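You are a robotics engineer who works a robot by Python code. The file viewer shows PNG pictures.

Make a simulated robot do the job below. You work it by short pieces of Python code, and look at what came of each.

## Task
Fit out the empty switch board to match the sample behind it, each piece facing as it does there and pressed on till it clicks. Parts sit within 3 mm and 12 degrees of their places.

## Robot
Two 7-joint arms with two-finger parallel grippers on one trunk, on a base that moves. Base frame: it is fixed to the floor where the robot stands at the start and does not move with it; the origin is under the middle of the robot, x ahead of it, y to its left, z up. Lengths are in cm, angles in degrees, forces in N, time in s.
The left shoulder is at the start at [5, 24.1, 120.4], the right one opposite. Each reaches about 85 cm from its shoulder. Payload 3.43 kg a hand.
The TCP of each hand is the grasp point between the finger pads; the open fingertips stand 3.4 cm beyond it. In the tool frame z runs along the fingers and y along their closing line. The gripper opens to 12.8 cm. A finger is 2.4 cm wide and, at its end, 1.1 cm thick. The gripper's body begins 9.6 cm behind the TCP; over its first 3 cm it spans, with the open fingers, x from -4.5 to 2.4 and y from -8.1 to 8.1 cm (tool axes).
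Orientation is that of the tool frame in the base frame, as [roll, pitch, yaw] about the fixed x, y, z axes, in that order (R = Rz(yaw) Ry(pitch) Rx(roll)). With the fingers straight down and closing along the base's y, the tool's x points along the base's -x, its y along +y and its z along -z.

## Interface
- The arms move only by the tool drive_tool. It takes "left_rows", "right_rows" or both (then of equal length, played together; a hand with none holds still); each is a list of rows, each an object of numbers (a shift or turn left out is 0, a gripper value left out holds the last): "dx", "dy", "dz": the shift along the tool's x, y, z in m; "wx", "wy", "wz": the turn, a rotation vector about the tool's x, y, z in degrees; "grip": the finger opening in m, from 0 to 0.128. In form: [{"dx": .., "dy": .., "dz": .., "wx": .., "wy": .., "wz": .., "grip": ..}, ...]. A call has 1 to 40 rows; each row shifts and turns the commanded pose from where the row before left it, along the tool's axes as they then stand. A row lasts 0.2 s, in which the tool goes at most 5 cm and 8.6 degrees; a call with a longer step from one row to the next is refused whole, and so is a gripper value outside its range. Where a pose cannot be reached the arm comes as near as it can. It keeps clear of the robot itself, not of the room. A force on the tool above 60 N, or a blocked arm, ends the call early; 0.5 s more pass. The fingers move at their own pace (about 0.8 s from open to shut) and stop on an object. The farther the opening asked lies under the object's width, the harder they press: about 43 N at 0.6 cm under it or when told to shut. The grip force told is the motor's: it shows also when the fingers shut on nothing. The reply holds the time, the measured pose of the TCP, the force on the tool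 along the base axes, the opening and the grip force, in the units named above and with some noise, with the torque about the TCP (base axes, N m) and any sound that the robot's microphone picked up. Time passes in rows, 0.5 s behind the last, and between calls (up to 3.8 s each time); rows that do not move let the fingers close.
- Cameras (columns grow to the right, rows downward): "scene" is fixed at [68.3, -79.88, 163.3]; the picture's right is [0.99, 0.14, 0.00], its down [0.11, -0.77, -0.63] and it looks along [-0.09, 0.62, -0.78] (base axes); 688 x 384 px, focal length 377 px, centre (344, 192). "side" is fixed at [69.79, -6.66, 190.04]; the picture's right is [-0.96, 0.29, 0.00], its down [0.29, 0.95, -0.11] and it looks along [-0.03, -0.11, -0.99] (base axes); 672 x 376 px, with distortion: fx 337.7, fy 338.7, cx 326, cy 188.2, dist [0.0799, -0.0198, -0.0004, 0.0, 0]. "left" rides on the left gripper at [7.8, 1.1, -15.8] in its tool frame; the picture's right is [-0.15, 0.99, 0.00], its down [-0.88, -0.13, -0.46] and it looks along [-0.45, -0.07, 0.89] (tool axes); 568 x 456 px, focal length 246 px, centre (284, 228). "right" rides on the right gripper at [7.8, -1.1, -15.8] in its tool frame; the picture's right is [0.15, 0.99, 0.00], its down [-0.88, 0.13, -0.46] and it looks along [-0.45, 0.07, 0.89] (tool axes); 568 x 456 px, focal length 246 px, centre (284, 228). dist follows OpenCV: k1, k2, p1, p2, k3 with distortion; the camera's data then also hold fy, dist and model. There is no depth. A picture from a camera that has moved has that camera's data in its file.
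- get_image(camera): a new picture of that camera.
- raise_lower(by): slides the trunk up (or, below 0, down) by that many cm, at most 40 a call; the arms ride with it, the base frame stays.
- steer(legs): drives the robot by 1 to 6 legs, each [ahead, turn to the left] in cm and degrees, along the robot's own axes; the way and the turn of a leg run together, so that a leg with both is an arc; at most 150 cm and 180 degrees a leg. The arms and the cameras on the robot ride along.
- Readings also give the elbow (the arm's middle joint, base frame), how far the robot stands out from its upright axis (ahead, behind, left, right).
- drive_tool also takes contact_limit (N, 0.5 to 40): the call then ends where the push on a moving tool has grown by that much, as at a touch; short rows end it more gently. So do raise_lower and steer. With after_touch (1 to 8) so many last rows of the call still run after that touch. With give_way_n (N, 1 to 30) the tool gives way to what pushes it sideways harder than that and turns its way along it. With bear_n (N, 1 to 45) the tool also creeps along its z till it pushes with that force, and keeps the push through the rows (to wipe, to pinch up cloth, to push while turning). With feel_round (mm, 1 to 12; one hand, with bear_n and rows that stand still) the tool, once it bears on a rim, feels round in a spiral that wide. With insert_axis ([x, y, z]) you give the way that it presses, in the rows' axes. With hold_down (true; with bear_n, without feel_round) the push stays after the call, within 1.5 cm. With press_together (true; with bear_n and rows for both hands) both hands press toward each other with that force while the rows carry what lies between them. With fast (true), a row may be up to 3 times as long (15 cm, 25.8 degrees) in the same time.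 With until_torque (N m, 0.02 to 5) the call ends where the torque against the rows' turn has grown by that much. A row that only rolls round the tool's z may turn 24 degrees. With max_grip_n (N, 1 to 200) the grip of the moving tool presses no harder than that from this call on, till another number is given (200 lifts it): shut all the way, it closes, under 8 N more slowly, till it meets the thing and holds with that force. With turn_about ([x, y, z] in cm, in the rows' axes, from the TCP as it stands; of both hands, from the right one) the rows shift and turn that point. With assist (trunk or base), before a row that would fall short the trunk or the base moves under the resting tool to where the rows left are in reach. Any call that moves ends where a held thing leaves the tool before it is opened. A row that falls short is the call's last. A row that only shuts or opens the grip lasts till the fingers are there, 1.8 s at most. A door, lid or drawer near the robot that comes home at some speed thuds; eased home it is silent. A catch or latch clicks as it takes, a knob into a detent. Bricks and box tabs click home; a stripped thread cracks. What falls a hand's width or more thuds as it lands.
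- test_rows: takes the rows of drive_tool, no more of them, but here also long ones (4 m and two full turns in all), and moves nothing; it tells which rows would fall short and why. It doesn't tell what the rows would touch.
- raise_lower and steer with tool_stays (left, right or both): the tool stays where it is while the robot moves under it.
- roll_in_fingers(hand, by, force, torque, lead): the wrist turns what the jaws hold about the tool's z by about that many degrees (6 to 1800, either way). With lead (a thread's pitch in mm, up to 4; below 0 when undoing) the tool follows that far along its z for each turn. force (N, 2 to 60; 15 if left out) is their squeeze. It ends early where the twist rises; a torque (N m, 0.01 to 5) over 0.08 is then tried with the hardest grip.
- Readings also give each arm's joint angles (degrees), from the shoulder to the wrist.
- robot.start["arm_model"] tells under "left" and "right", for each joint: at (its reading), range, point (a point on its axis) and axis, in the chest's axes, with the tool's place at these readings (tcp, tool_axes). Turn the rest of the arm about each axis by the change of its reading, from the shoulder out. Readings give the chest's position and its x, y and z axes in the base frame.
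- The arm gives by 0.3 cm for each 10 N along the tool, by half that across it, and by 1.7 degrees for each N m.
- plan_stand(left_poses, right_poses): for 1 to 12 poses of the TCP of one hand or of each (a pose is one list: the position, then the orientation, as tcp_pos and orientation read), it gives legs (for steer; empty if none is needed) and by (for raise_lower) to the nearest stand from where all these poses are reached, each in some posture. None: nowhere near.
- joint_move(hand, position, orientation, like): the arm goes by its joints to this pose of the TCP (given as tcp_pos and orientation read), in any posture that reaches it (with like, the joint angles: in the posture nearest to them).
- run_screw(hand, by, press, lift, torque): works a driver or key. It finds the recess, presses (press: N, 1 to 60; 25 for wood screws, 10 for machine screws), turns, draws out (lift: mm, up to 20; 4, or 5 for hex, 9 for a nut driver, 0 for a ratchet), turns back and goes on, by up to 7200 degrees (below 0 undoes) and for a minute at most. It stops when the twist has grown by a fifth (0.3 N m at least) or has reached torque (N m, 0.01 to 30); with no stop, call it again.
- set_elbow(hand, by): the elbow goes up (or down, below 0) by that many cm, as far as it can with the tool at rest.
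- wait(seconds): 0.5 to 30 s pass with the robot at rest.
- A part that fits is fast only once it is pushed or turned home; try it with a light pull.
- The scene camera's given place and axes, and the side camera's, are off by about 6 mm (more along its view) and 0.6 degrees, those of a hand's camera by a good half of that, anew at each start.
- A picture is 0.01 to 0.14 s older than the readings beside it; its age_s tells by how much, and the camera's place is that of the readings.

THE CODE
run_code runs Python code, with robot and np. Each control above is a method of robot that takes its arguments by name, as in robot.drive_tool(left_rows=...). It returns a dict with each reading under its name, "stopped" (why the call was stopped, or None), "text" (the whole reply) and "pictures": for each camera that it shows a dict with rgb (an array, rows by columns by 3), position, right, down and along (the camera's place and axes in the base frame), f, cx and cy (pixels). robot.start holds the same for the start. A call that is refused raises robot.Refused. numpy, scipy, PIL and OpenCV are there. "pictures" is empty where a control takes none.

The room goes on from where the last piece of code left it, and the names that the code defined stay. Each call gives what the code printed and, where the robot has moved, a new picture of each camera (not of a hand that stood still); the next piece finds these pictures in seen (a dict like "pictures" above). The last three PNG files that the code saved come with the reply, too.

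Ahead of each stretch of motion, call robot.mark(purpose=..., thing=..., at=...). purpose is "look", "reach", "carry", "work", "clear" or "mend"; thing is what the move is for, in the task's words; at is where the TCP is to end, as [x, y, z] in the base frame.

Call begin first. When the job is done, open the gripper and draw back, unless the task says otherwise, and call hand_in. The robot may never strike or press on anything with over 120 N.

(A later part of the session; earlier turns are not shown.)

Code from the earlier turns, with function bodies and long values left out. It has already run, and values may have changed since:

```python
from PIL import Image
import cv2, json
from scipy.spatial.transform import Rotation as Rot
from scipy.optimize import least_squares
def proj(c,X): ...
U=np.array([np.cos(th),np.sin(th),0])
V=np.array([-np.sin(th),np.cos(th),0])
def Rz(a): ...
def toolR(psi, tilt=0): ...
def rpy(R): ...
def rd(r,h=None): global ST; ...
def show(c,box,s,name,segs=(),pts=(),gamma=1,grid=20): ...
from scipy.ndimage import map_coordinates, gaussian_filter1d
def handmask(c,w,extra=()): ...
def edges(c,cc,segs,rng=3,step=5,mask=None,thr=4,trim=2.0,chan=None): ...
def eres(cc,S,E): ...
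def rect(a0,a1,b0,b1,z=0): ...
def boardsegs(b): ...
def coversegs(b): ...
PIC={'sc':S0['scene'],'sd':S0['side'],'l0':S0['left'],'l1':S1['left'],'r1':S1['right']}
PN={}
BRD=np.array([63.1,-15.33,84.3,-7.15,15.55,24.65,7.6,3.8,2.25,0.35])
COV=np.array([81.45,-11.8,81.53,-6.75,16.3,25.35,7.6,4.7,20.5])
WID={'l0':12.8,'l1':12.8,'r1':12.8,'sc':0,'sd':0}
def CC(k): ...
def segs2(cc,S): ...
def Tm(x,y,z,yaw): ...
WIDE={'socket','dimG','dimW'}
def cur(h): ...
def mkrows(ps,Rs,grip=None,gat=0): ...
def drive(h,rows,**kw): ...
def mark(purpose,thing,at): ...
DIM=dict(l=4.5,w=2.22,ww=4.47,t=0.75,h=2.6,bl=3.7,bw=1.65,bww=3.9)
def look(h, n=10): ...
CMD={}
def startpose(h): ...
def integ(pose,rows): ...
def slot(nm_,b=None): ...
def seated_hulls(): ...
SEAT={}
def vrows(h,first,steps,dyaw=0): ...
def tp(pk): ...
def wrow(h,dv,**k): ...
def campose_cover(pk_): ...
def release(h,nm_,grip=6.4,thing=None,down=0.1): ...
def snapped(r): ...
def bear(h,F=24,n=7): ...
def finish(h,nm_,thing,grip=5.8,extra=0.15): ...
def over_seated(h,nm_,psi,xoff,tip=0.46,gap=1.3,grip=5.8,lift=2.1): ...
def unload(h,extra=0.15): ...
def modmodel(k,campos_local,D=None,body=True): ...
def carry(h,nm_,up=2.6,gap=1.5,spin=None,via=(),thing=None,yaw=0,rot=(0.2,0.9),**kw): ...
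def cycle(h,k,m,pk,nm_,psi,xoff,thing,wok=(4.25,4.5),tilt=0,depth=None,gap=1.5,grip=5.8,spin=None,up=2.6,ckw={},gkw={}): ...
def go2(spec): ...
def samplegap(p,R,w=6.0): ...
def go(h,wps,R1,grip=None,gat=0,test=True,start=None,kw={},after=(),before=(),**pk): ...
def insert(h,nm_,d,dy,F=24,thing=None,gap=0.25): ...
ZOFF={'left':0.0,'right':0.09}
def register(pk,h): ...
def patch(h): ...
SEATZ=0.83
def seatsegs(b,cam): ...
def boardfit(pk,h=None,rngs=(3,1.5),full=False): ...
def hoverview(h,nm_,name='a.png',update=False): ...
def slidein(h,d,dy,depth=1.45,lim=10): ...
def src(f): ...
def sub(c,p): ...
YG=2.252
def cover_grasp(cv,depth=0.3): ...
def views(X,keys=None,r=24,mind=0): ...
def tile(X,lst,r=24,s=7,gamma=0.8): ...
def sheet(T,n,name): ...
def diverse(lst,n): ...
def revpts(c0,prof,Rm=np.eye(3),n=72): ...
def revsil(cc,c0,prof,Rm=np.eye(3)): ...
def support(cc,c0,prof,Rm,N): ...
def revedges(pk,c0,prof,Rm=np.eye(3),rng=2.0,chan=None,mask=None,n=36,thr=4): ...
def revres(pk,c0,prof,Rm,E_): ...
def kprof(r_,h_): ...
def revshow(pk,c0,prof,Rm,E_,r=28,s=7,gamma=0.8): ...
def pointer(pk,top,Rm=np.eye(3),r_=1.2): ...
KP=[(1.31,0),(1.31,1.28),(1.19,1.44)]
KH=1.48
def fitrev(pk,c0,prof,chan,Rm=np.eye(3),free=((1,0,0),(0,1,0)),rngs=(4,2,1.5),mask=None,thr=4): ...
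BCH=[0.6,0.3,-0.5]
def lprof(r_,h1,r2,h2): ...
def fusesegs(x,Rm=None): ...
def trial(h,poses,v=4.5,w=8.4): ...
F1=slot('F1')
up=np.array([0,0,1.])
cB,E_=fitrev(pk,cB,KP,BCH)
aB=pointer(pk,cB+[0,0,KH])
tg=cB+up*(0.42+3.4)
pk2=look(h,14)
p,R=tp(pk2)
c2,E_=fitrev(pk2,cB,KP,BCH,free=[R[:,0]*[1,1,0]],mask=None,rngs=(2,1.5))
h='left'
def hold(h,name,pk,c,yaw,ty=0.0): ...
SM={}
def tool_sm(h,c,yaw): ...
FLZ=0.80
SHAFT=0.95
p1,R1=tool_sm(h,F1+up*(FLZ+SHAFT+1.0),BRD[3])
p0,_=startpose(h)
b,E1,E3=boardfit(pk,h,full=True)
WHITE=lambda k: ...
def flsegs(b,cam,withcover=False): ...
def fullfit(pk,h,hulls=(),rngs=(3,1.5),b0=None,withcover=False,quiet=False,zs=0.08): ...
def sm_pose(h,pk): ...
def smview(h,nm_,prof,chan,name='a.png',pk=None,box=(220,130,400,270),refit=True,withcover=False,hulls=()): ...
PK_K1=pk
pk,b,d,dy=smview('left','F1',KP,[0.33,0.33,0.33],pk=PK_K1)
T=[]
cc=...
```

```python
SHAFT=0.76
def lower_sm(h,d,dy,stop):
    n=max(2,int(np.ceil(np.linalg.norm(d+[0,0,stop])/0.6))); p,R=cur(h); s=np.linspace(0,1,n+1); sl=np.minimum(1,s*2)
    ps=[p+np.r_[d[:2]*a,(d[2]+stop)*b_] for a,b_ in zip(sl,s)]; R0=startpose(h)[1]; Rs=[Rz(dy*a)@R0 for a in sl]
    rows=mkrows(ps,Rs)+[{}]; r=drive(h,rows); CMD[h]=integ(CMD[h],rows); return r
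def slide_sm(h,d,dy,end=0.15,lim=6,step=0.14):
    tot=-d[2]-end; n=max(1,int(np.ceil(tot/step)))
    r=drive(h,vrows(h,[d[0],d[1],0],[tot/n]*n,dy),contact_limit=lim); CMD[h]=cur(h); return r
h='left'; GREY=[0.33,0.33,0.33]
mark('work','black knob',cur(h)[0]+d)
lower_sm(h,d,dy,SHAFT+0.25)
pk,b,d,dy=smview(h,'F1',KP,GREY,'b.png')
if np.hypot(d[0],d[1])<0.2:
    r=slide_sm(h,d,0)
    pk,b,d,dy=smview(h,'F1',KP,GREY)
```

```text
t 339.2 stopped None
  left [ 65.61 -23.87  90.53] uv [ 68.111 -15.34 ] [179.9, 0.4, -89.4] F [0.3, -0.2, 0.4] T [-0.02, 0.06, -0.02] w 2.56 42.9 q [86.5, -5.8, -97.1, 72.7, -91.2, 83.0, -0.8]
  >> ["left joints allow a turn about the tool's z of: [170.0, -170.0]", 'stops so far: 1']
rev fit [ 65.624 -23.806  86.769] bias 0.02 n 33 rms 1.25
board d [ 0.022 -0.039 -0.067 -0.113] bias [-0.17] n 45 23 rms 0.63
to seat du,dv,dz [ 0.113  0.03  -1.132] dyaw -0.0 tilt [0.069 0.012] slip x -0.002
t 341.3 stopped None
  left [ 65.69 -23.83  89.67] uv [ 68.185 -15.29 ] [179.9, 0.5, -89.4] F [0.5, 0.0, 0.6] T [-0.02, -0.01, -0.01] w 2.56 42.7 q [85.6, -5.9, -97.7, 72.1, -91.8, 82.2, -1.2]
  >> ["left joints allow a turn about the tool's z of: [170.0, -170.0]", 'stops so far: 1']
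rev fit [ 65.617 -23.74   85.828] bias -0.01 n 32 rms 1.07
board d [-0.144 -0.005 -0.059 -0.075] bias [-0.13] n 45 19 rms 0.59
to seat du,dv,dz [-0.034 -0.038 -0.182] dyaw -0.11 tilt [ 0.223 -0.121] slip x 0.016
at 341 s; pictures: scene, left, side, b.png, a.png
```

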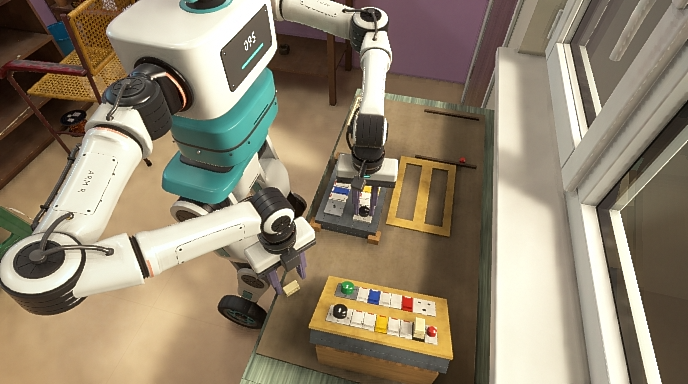

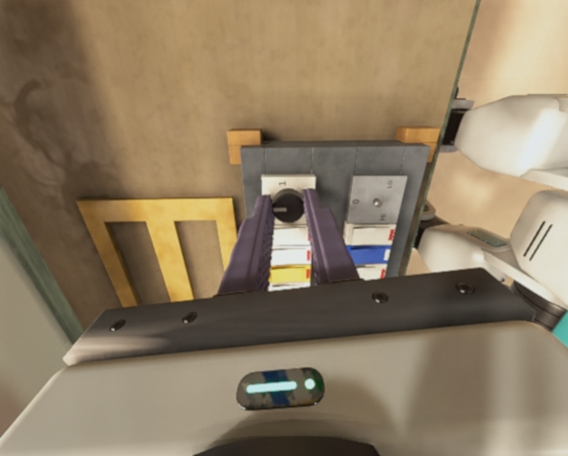

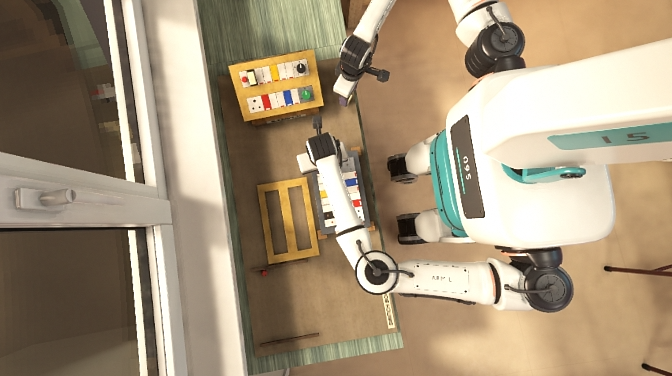

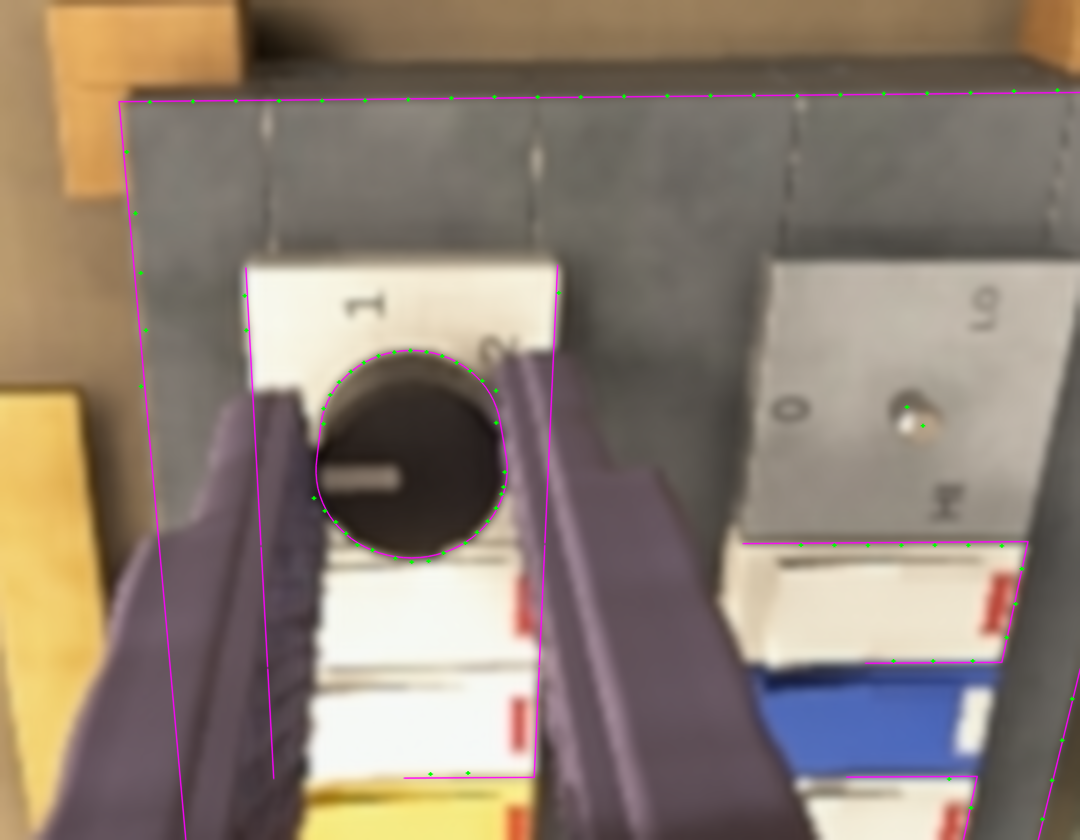

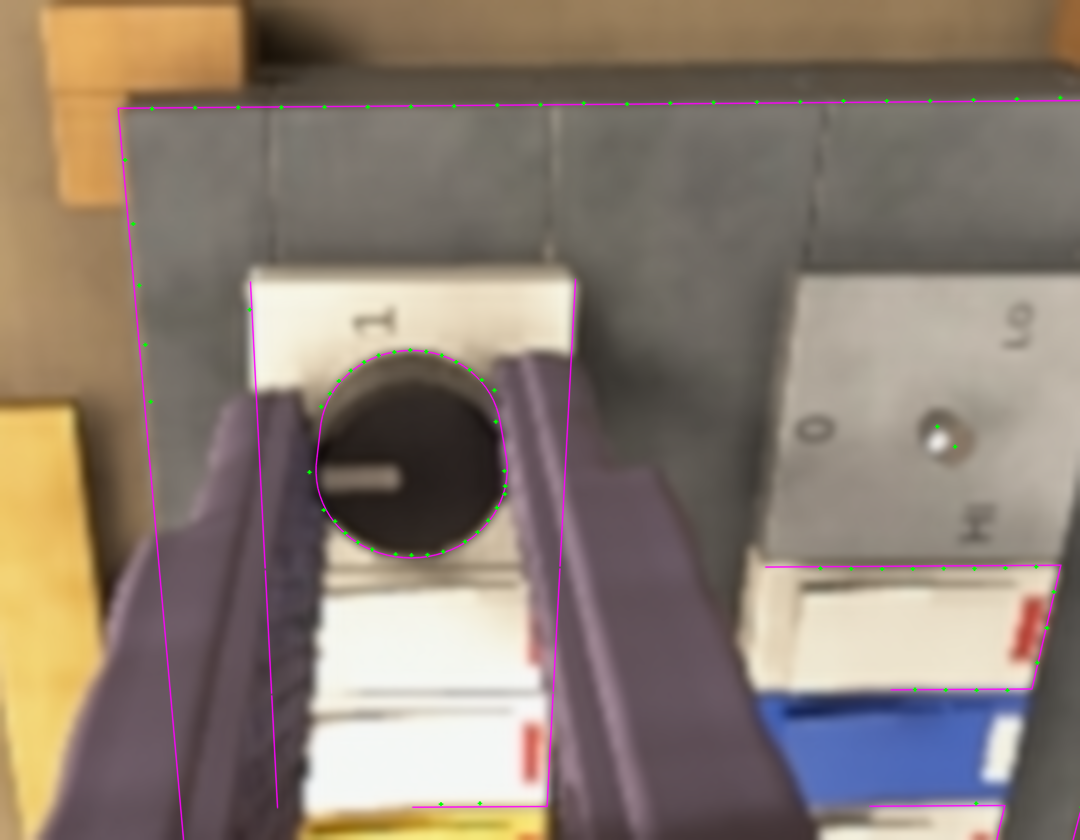

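```python
r=bear(h,20,n=7); print(snapped(r))
pk,b,d,dy=smview(h,'F1',KP,GREY)
```

```text
t 342.9 stopped None
  left [ 65.68 -23.74  89.46] uv [ 68.164 -15.202] [179.9, 0.5, -89.5] F [-1.3, 3.0, 19.0] T [0.14, 0.06, -0.01] w 2.56 43.0 q [85.4, -6.1, -97.8, 71.6, -91.9, 82.1, -1.5]
  >> ["left joints allow a turn about the tool's z of: [170.0, -170.0]", 'heard: snap', 'stops so far: 1']
True
rev fit [ 65.684 -23.724  85.729] bias -0.0 n 34 rms 1.07
board d [-0.052  0.029 -0.075 -0.108] bias [-0.2] n 45 19 rms 0.52
to seat du,dv,dz [-0.017 -0.006 -0.099] dyaw 0.08 tilt [ 0.061 -0.135] slip x 0.004
at 343 s; pictures: scene, side, a.png
```

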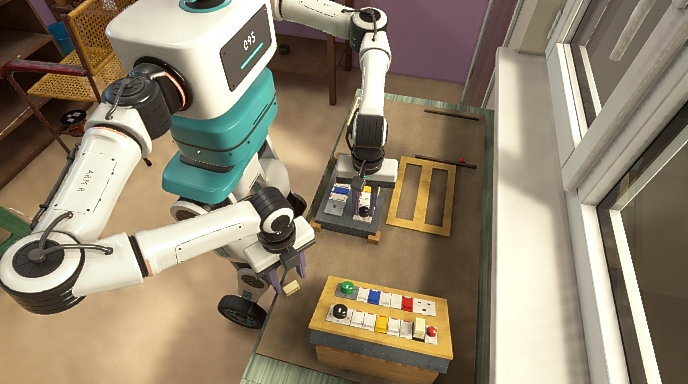

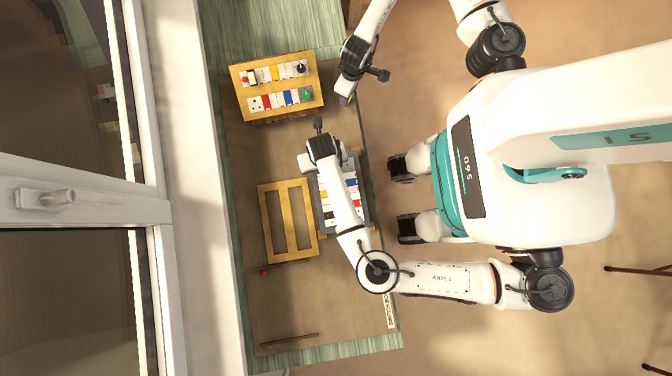

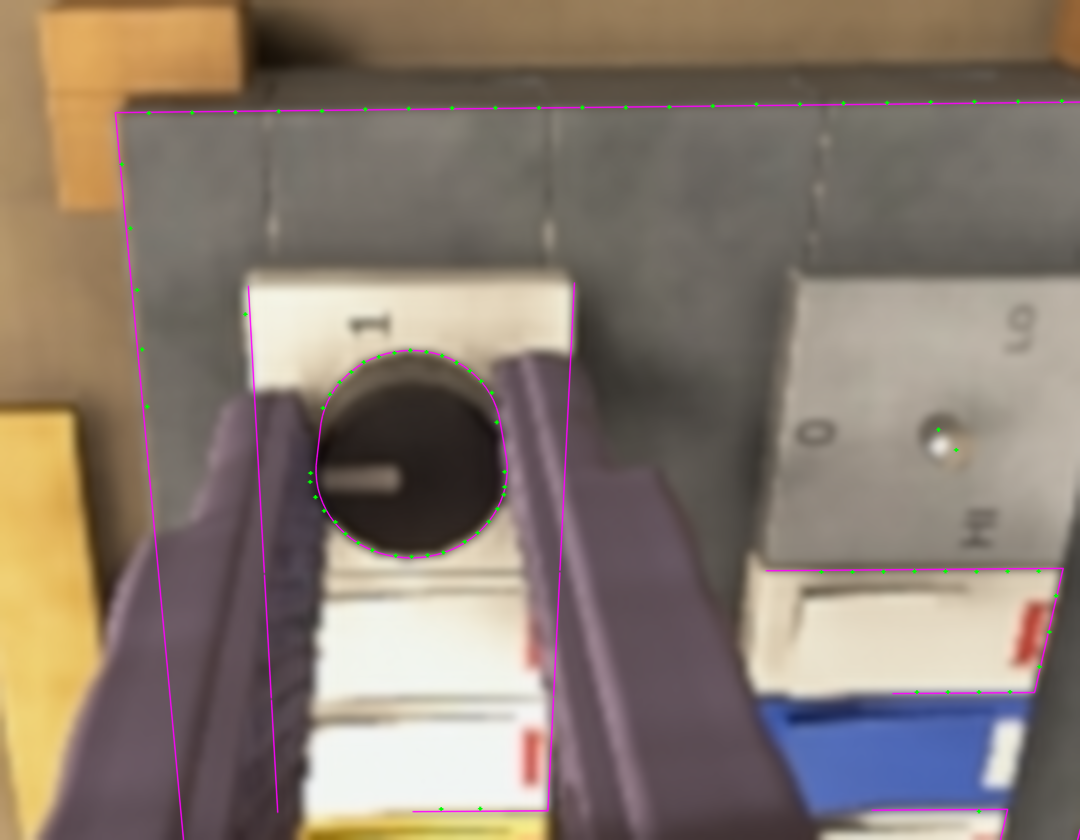

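```python
def finish_sm(h,nm_,prof,thing,grip,extra=0.17,withcover=False):
    def rel():
        pk=look(h,8); c,Rw=sm_pose(h,pk); b=fullfit(pk,h,[revpts(c,prof,Rw)],withcover=withcover,quiet=True,zs=0.5)[0]; return c[2]-b[2]
    z0=rel(); unload(h,extra); z1=rel(); print('  rose against the board by',round(z1-z0,3))
    if z1-z0>0.12: print('CAME LOOSE?'); return False
    SM.pop(h); mark('clear',thing,cur(h)[0]+up*3); drive(h,[{'grip':grip/100}]); CMD[h]=cur(h); return True
ok=finish_sm(h,'F1',KP,'black knob',4.6)
if ok:
    def cover_grasp(cv,depth=0.3):
        R=toolR(cv[3]-90); return Tm(*cv[:4])([0,YG,-depth])+[0,0,3.4],R
    tg,R=cover_grasp(COV); p0,_=startpose(h); d=tg-p0; d[2]=0
    mark('reach','cover plate',tg)
    r=go(h,[p0+up*2.0,np.r_[(p0+0.22*d)[:2],92.0],np.r_[(p0+0.7*d)[:2],90.4],np.r_[(p0+0.97*d)[:2],87.8],tg+up*1.3],R,grip=4.6,v=2.8,rot=(0.15,0.9),after=[{}])
    pk=look(h,14); PK_CV=pk
    def cover_edges_all(pk,cv,rng,extra=[],step=10):
        cc=CC(pk); S,pol=coversegs(cv); m=handmask(PIC[pk],WID[pk],extra)
        keep=[i for i in range(12) if (np.cross(S[i,1]-S[i,0],[0,0,1])@(cc['position']-S[i,0]))*(1 if i<4 else -1)<0.0]
        E_=edges(PIC[pk],cc,(S,pol),rng=rng,mask=m,step=step,chan=[0.6,0.4,-0.7]); return E_,keep
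    register(pk,h); cc=CC(pk); E_,keep=cover_edges_all(pk,COV,2); S=coversegs(COV)[0]; e=eres(cc,S,E_)
    for i in range(12):
        k_=E_[:,0]==i
        if k_.any(): print(i,i in keep,k_.sum(),e[k_].mean().round(2),e[k_].std().round(2))
    show(PIC[pk],(130,0,450,300),3.5,'a.png',segs2(cc,S),E_[:,2:4],grid=0)
    print(tp(pk)[0]-tg)
```

```text
t 343.8 stopped None
  left [ 65.68 -23.74  89.47] uv [ 68.164 -15.202] [179.9, 0.4, -89.4] F [0.3, 0.3, 2.0] T [-0.01, -0.04, -0.05] w 2.56 42.9 q [85.5, -5.9, -97.8, 72.1, -91.9, 82.1, -1.2]
  >> ["left joints allow a turn about the tool's z of: [170.0, -170.0]", 'stops so far: 1']
  pull force [0.3, 0.3, 2.0]
  rose against the board by 0.006
t 344.6 stopped None
  left [ 65.68 -23.73  89.47] uv [ 68.163 -15.192] [179.9, 0.5, -89.4] F [-0.9, 0.7, -0.5] T [-0.02, -0.01, -0.02] w 4.55 0.0 q [85.5, -5.9, -97.8, 72.1, -91.9, 82.1, -1.1]
  >> ["left joints allow a turn about the tool's z of: [170.0, -170.0]", 'stops so far: 1']
t 347.5 stopped None
  left [81.55 -9.75 86.09] uv [82.128  0.691] [179.7, 0.0, -97.2] F [0.0, 0.3, 0.0] T [0.01, -0.01, -0.03] w 4.55 0.1 q [82.3, 10.0, -97.6, 57.3, -91.3, 78.6, -39.4]
  >> ["left joints allow a turn about the tool's z of: [130.0, -210.0]", 'stops so far: 1']
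  err [ 0.024 -0.043 -0.125] [ 0.025  0.266 -0.197] vsCMD [ 0.027 -0.043 -0.123] [ 0.025  0.266 -0.197] read-cam [ 0.046 -0.055 -0.085]
register [ 0.107 -0.003  0.037 -0.014  0.028 -0.084] n 75
1 True 20 -0.03 0.05
3 True 21 0.05 0.1
4 False 6 -0.44 0.04
5 True 24 0.09 0.03
7 False 17 1.06 0.57
8 False 6 -0.46 0.03
9 False 15 0.45 0.16
10 False 1 -0.12 0.0
11 True 24 -0.0 0.06
[ 0.13  -0.047  1.211]
at 348 s; pictures: scene, left, side, a.png
```

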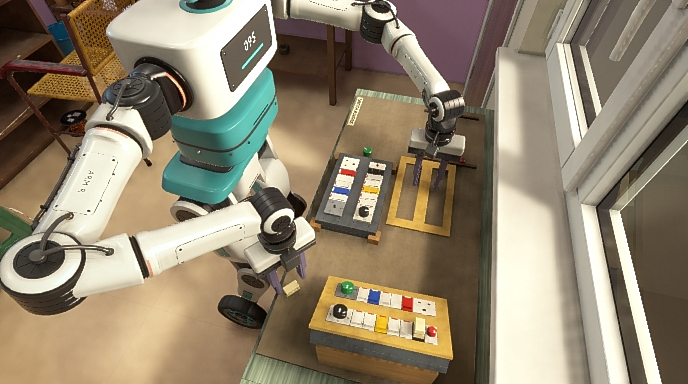

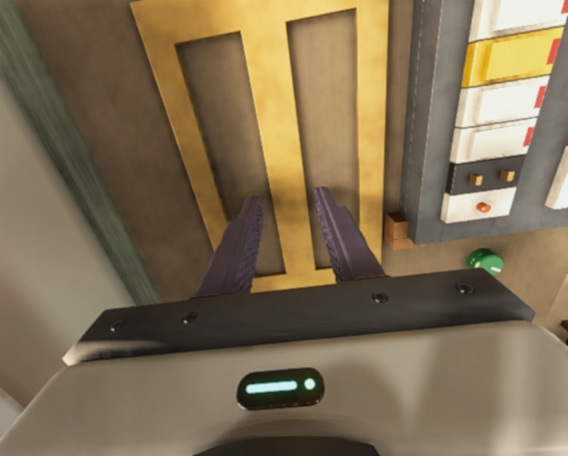

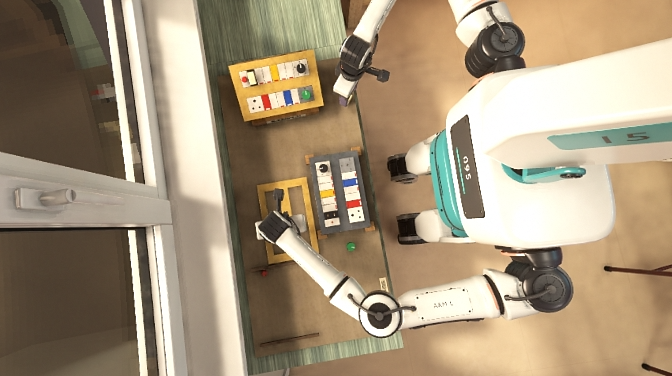

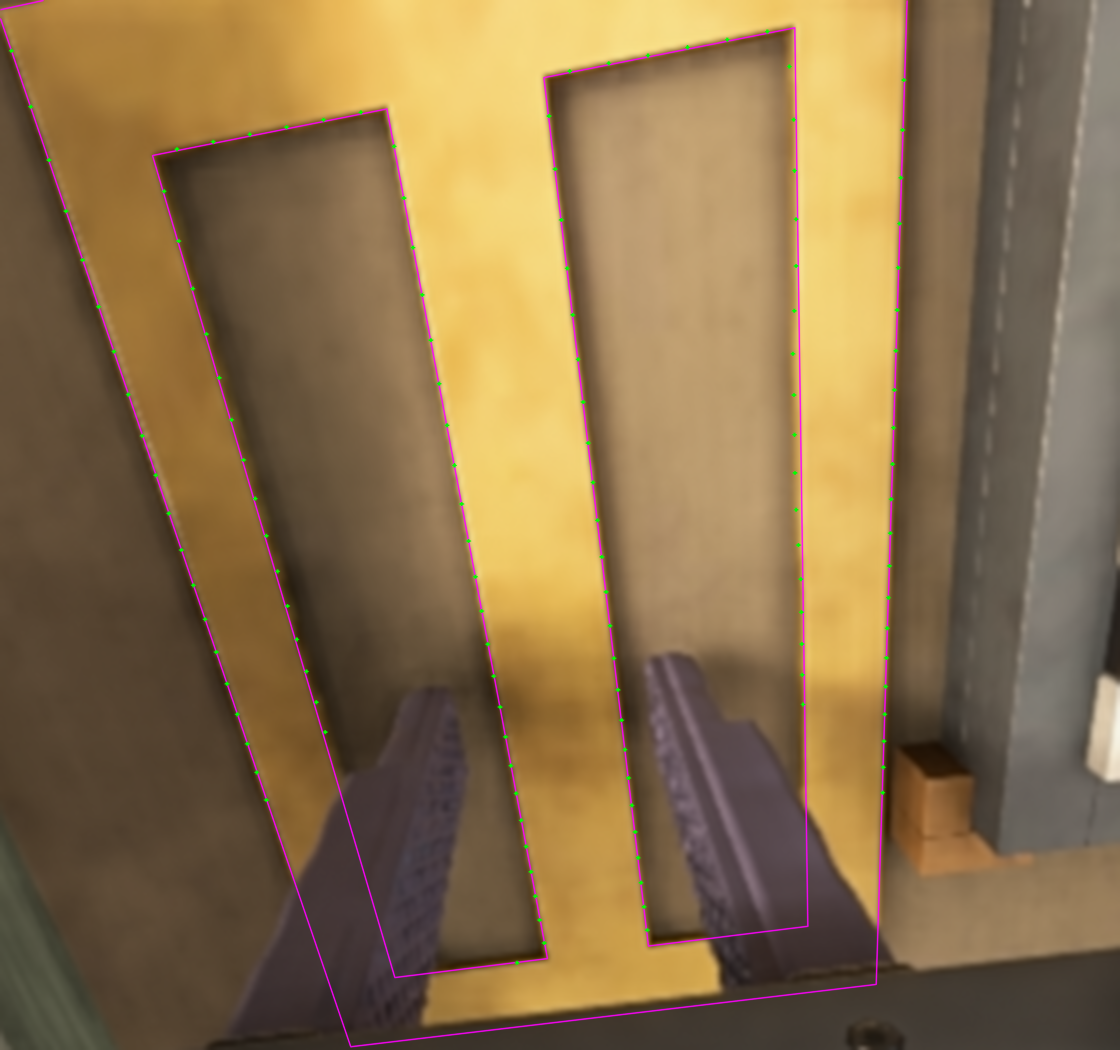

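```python
S=coversegs(COV)[0]; rows_=[]
for k_ in [k for k in PIC if k[0] in 'lr' and k[1:].isdigit() and k in WID]:
    cc=CC(k_); m=handmask(PIC[k_],WID[k_])
    for i in range(12):
        n=np.cross(S[i,1]-S[i,0],[0,0,1]); n/=np.linalg.norm(n); n*=1 if i<4 else -1
        X=S[i,0]+np.linspace(0.1,0.9,17)[:,None]*(S[i,1]-S[i,0]); dcam=cc['position']-X
        if (dcam@n).min()<3 or ((-dcam)@cc['along']).min()<5: continue
        a=proj(cc,X); b_=proj(cc,X-up*0.5); t_=a[-1]-a[0]; t_/=np.linalg.norm(t_); px_=np.abs((b_-a)@[-t_[1],t_[0]])
        ok=(a[:,0]>10)&(a[:,0]<558)&(a[:,1]>10)&(a[:,1]<300); ok[ok]&=m[a[ok,1].astype(int),a[ok,0].astype(int)]==0
        if ok.sum()>=8: rows_.append((px_[ok].mean(),k_,i,X[ok]))
rows_.sort(key=lambda a:-a[0]); T=[]; used=set()
for px_,k_,i,X in rows_:
    if len(T)>=10: break
    key=(i,tuple((CC(k_)['position']/6).round()))
    if key in used: continue
    used.add(key)
    zz=np.linspace(0.6,-1.4,201); tt=np.linspace(0,1,100); XX=X[0]+tt[:,None]*(X[-1]-X[0]); q=proj(CC(k_),XX[None]+zz[:,None,None]*up)
    I_=np.stack([map_coordinates(PIC[k_]['rgb'][...,ch],[q[...,1],q[...,0]],order=3) for ch in range(3)],-1)
    a=cv2.resize((255*(np.clip(I_,0,255)/255)**0.7).astype(np.uint8),(240,402))
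    for z_ in (0,-0.5,-1.0): cv2.line(a,(0,int((0.6-z_)*200)),(20,int((0.6-z_)*200)),(0,255,255),1)
    cv2.putText(a,f"{k_} e{i} {px_:.1f}px",(4,14),0,0.5,(255,0,255),1); T.append(a)
sheet(T,5,'a.png')
```

```text
at 348 s; pictures: a.png
```

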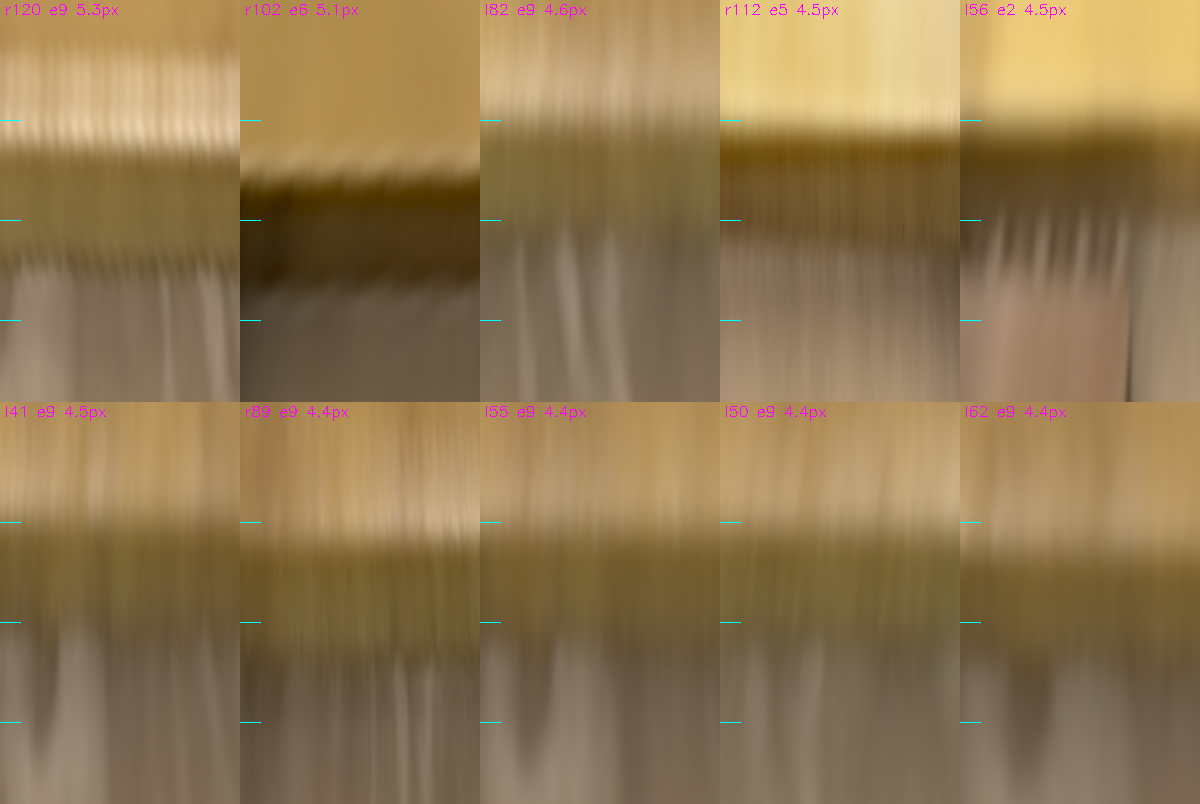

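```python
h='left'; tg,R=cover_grasp(COV,0.31); p,R0=tp(PK_CV)
r=go(h,[tg],R,v=0.6,start=(p,startpose(h)[1]),after=[{}])
pk=look(h,14); register(pk,h); p,R=tp(pk); print('tip depth',COV[2]-(p+3.4*R[:,2])[2],'off',(p-tg)@U,(p-tg)@V,'yaw',rpy(R))
```

```text
t 348.5 stopped None
  left [81.47 -9.79 84.87] uv [82.054  0.641] [179.7, 0.0, -97.1] F [-0.5, -0.9, 1.0] T [0.0, 0.0, 0.01] w 4.55 0.0 q [81.2, 9.7, -98.0, 56.6, -91.9, 77.5, -39.5]
  >> ["left joints allow a turn about the tool's z of: [130.0, -210.0]", 'stops so far: 1']
  err [-0.042 -0.012  0.138] [-0.073  0.384 -0.189] vsCMD [ 0.089 -0.058  0.052] [-0.063  0.49  -0.268] read-cam [ 0.032 -0.126 -0.257]
register [ 0.136 -0.034 -0.113  0.041 -0.039 -0.025] n 79
tip depth 0.2850627234409586 off 0.09982345202263389 -0.03183281456098179 yaw [179.661  -0.073 -97.042]
at 348 s; pictures: scene, left, side
```

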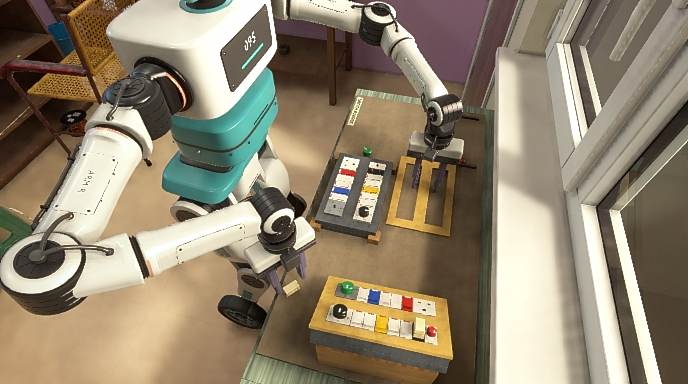

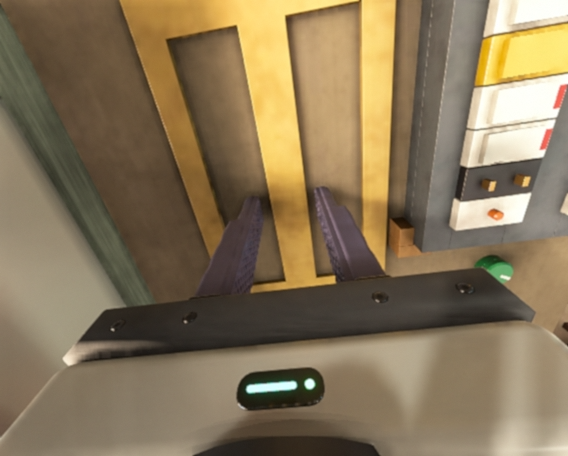

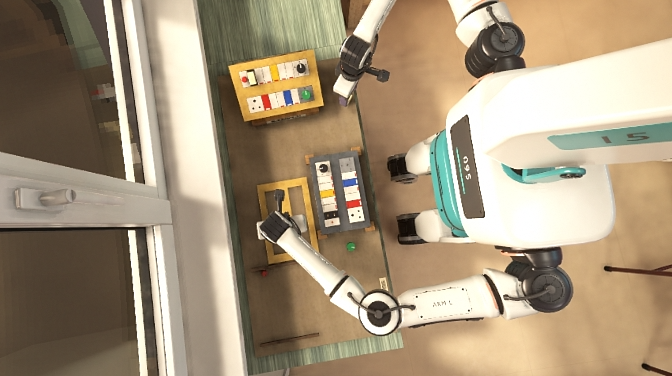

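```python
r=drive(h,[{'grip':0.0}]); PK_CG=look(h,14); register(PK_CG,h)
def covsegs_T(c,Rw):
    S,pol=coversegs(np.r_[0,0,0,0,COV[4:]]); return S@Rw.T+c,pol
def coverfit(pk,t,Rm,chan=[0.6,0.4,-0.7],rngs=(2.5,1.5),sig=(0.3,0.1,0.2,1.0,1.5,0.5),use=(1,3,5,11,4,8),ref=None):
    """pose of the held cover in the tool frame"""
    p,R=tp(pk); cc=CC(pk); m=handmask(PIC[pk],WID[pk]); x=np.zeros(6)
    def P_(x): return t+x[:3],Rot.from_rotvec(np.radians(x[3:])).as_matrix()@Rm
    def S_(x): t2,R2=P_(x); return covsegs_T(R@t2+p,R@R2)
    for rng in rngs:
        E_=edges(PIC[pk],cc,S_(x),rng=rng,mask=m,step=9,chan=chan); E_=E_[np.isin(E_[:,0],use)]; end=np.isin(E_[:,0],(4,8))
        s=least_squares(lambda y:np.r_[(eres(cc,S_(y[:6])[0],E_)+0.45*end+y[6]*np.where(E_[:,0]<4,1,-1))/np.where(end,0.3,0.2),y[:6]/sig,y[6]/0.2],np.r_[x,0],loss='soft_l1'); x=s.x[:6]
    print('cover in hand d',x.round(3),'bias',s.x[6].round(2),'n',len(E_),'rms',round(float(np.sqrt(np.mean(s.fun**2))),2))
    return P_(x)+(E_,)
p,R=tp(PK_CG); tC,RC=R.T@(COV[:3]-p),R.T@Rz(COV[3])
tC,RC,E_=coverfit(PK_CG,tC,RC); print(tC,rpy(RC),'world',R@tC+p,rpy(R@RC))
if 2.6<ST['left_grip_width']<3.1:
    COVER_ON_TABLE=False
    mark('carry','cover plate',Tm(*BRD[:4])([0,YG,0.83+3.4]))
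    rows=[wrow(h,[0,0,0.3]),wrow(h,[0,0,0.5]),wrow(h,[0,0,0.4]),{},{}]; r=drive(h,rows); CMD[h]=integ(CMD[h],rows); print(r['left_mean force'])
    pk=look(h,14); t2,R2,E_=coverfit(pk,tC,RC); p,R=tp(pk); print(t2,rpy(R2),'world',R@t2+p,rpy(R@R2))
```

```text
t 349.4 stopped None
  left [81.5  -9.63 84.85] uv [82.063  0.804] [-179.9, 0.2, -96.7] F [-0.3, 0.6, 0.6] T [-0.29, -0.03, -0.08] w 2.88 43.4 q [81.3, 10.1, -98.2, 57.8, -92.3, 77.2, -38.3]
  >> ["left joints allow a turn about the tool's z of: [130.0, -210.0]", 'stops so far: 1']
register [-0.085  0.032 -0.027  0.03   0.085 -0.365] n 63
cover in hand d [-0.076  0.005  0.004  0.096 -0.156 -0.057] bias 0.04 n 99 rms 0.29
[ 2.23  -0.033  3.091] [-179.957   -0.088  -90.212] world [ 81.216 -11.812  81.896] [ 0.156 -0.097 -6.771]
t 350.5 stopped None
  left [81.41 -9.61 86.07] uv [81.971  0.812] [-179.8, 0.2, -96.6] F [0.0, -0.2, -1.7] T [0.03, 0.0, -0.03] w 2.88 43.1 q [82.4, 10.5, -97.8, 58.7, -91.9, 78.3, -37.8]
  >> ["left joints allow a turn about the tool's z of: [130.0, -210.0]", 'stops so far: 1']
[-0.27, 0.24, -1.53]
cover in hand d [-0.008 -0.003 -0.02  -0.173  0.11   0.047] bias 0.1 n 98 rms 0.45
[ 2.221 -0.036  3.071] [179.934  -0.262 -90.165] world [ 81.196 -11.805  83.167] [ 0.098  0.171 -6.332]
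at 351 s; pictures: scene, left, side
```

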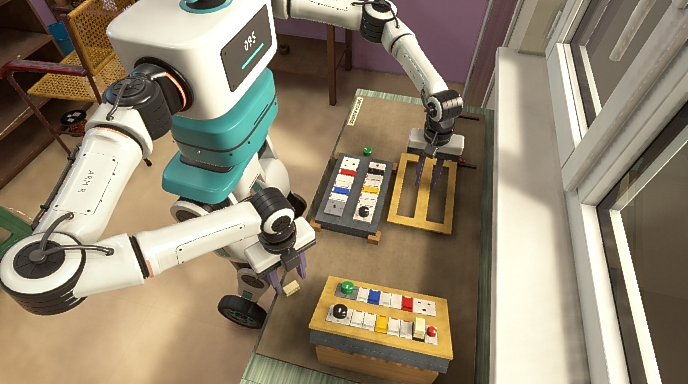

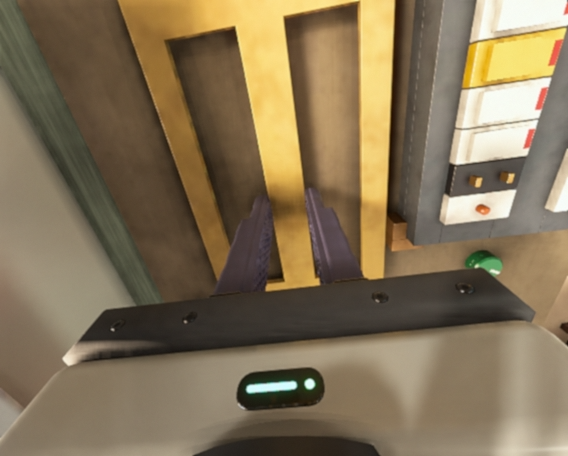

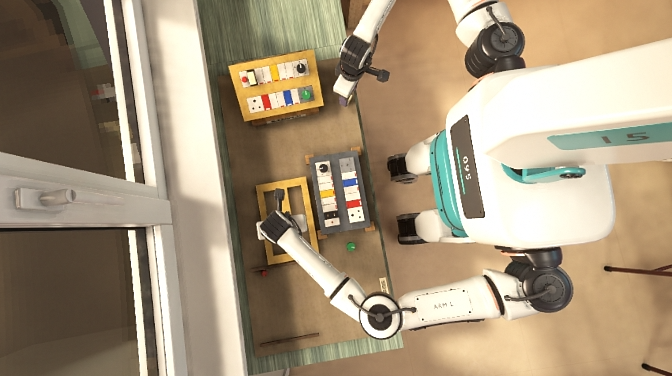

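```python
tC,RC=t2,R2; CT=0.55
def tool_cov(b,gap):
    R=Rz(b[3])@RC.T; return np.r_[b[:2],b[2]+SEATZ+gap+CT]-R@tC,R
p1,R1=tool_cov(BRD,1.2); p0,_=startpose(h); d=p1-p0; d[2]=0; print(p1-p0)
r=go(h,[p0+0.02*d+up*3.6,p0+0.15*d+up*5.6,p0+0.55*d+up*6.1,p0+0.96*d+up*5.6,p1],R1,v=2.0,after=[{},{}])
pk=look(h,16); PK_CH=pk; t2,R2,E_=coverfit(pk,tC,RC,chan=[0.3,0.4,-0.7]); cc=CC(pk); p,R=tp(pk)
show(PIC[pk],(110,0,430,300),3.8,'a.png',[],[],grid=0)
show(PIC[pk],(110,0,430,300),3.8,'b.png',segs2(cc,covsegs_T(R@t2+p,R@R2)[0])+segs2(cc,flsegs(BRD,cc['position'])[0]),E_[:,2:4],grid=0)
```

```text
[-18.229  -3.639   4.314]
t 354.2 stopped None
  left [ 63.19 -13.16  90.38] uv [64.35  -5.024] [-180.0, 0.1, -97.6] F [0.1, 0.8, -1.3] T [0.04, 0.0, -0.01] w 2.88 42.9 q [86.9, 14.5, -97.7, 100.8, -94.7, 82.3, -0.9]
  >> ["left joints allow a turn about the tool's z of: [170.0, -170.0]", 'stops so far: 1']
  err [ 0.049  0.061 -0.082] [-0.077  0.218 -0.061] vsCMD [ 0.106  0.024 -0.12 ] [-0.012  0.218  0.04 ] read-cam [-0.036  0.022 -0.096]
cover in hand d [-0.066  0.033  0.02  -0.05  -0.319  0.102] bias -0.06 n 96 rms 1.44
at 354 s; pictures: scene, left, side, a.png, b.png
```

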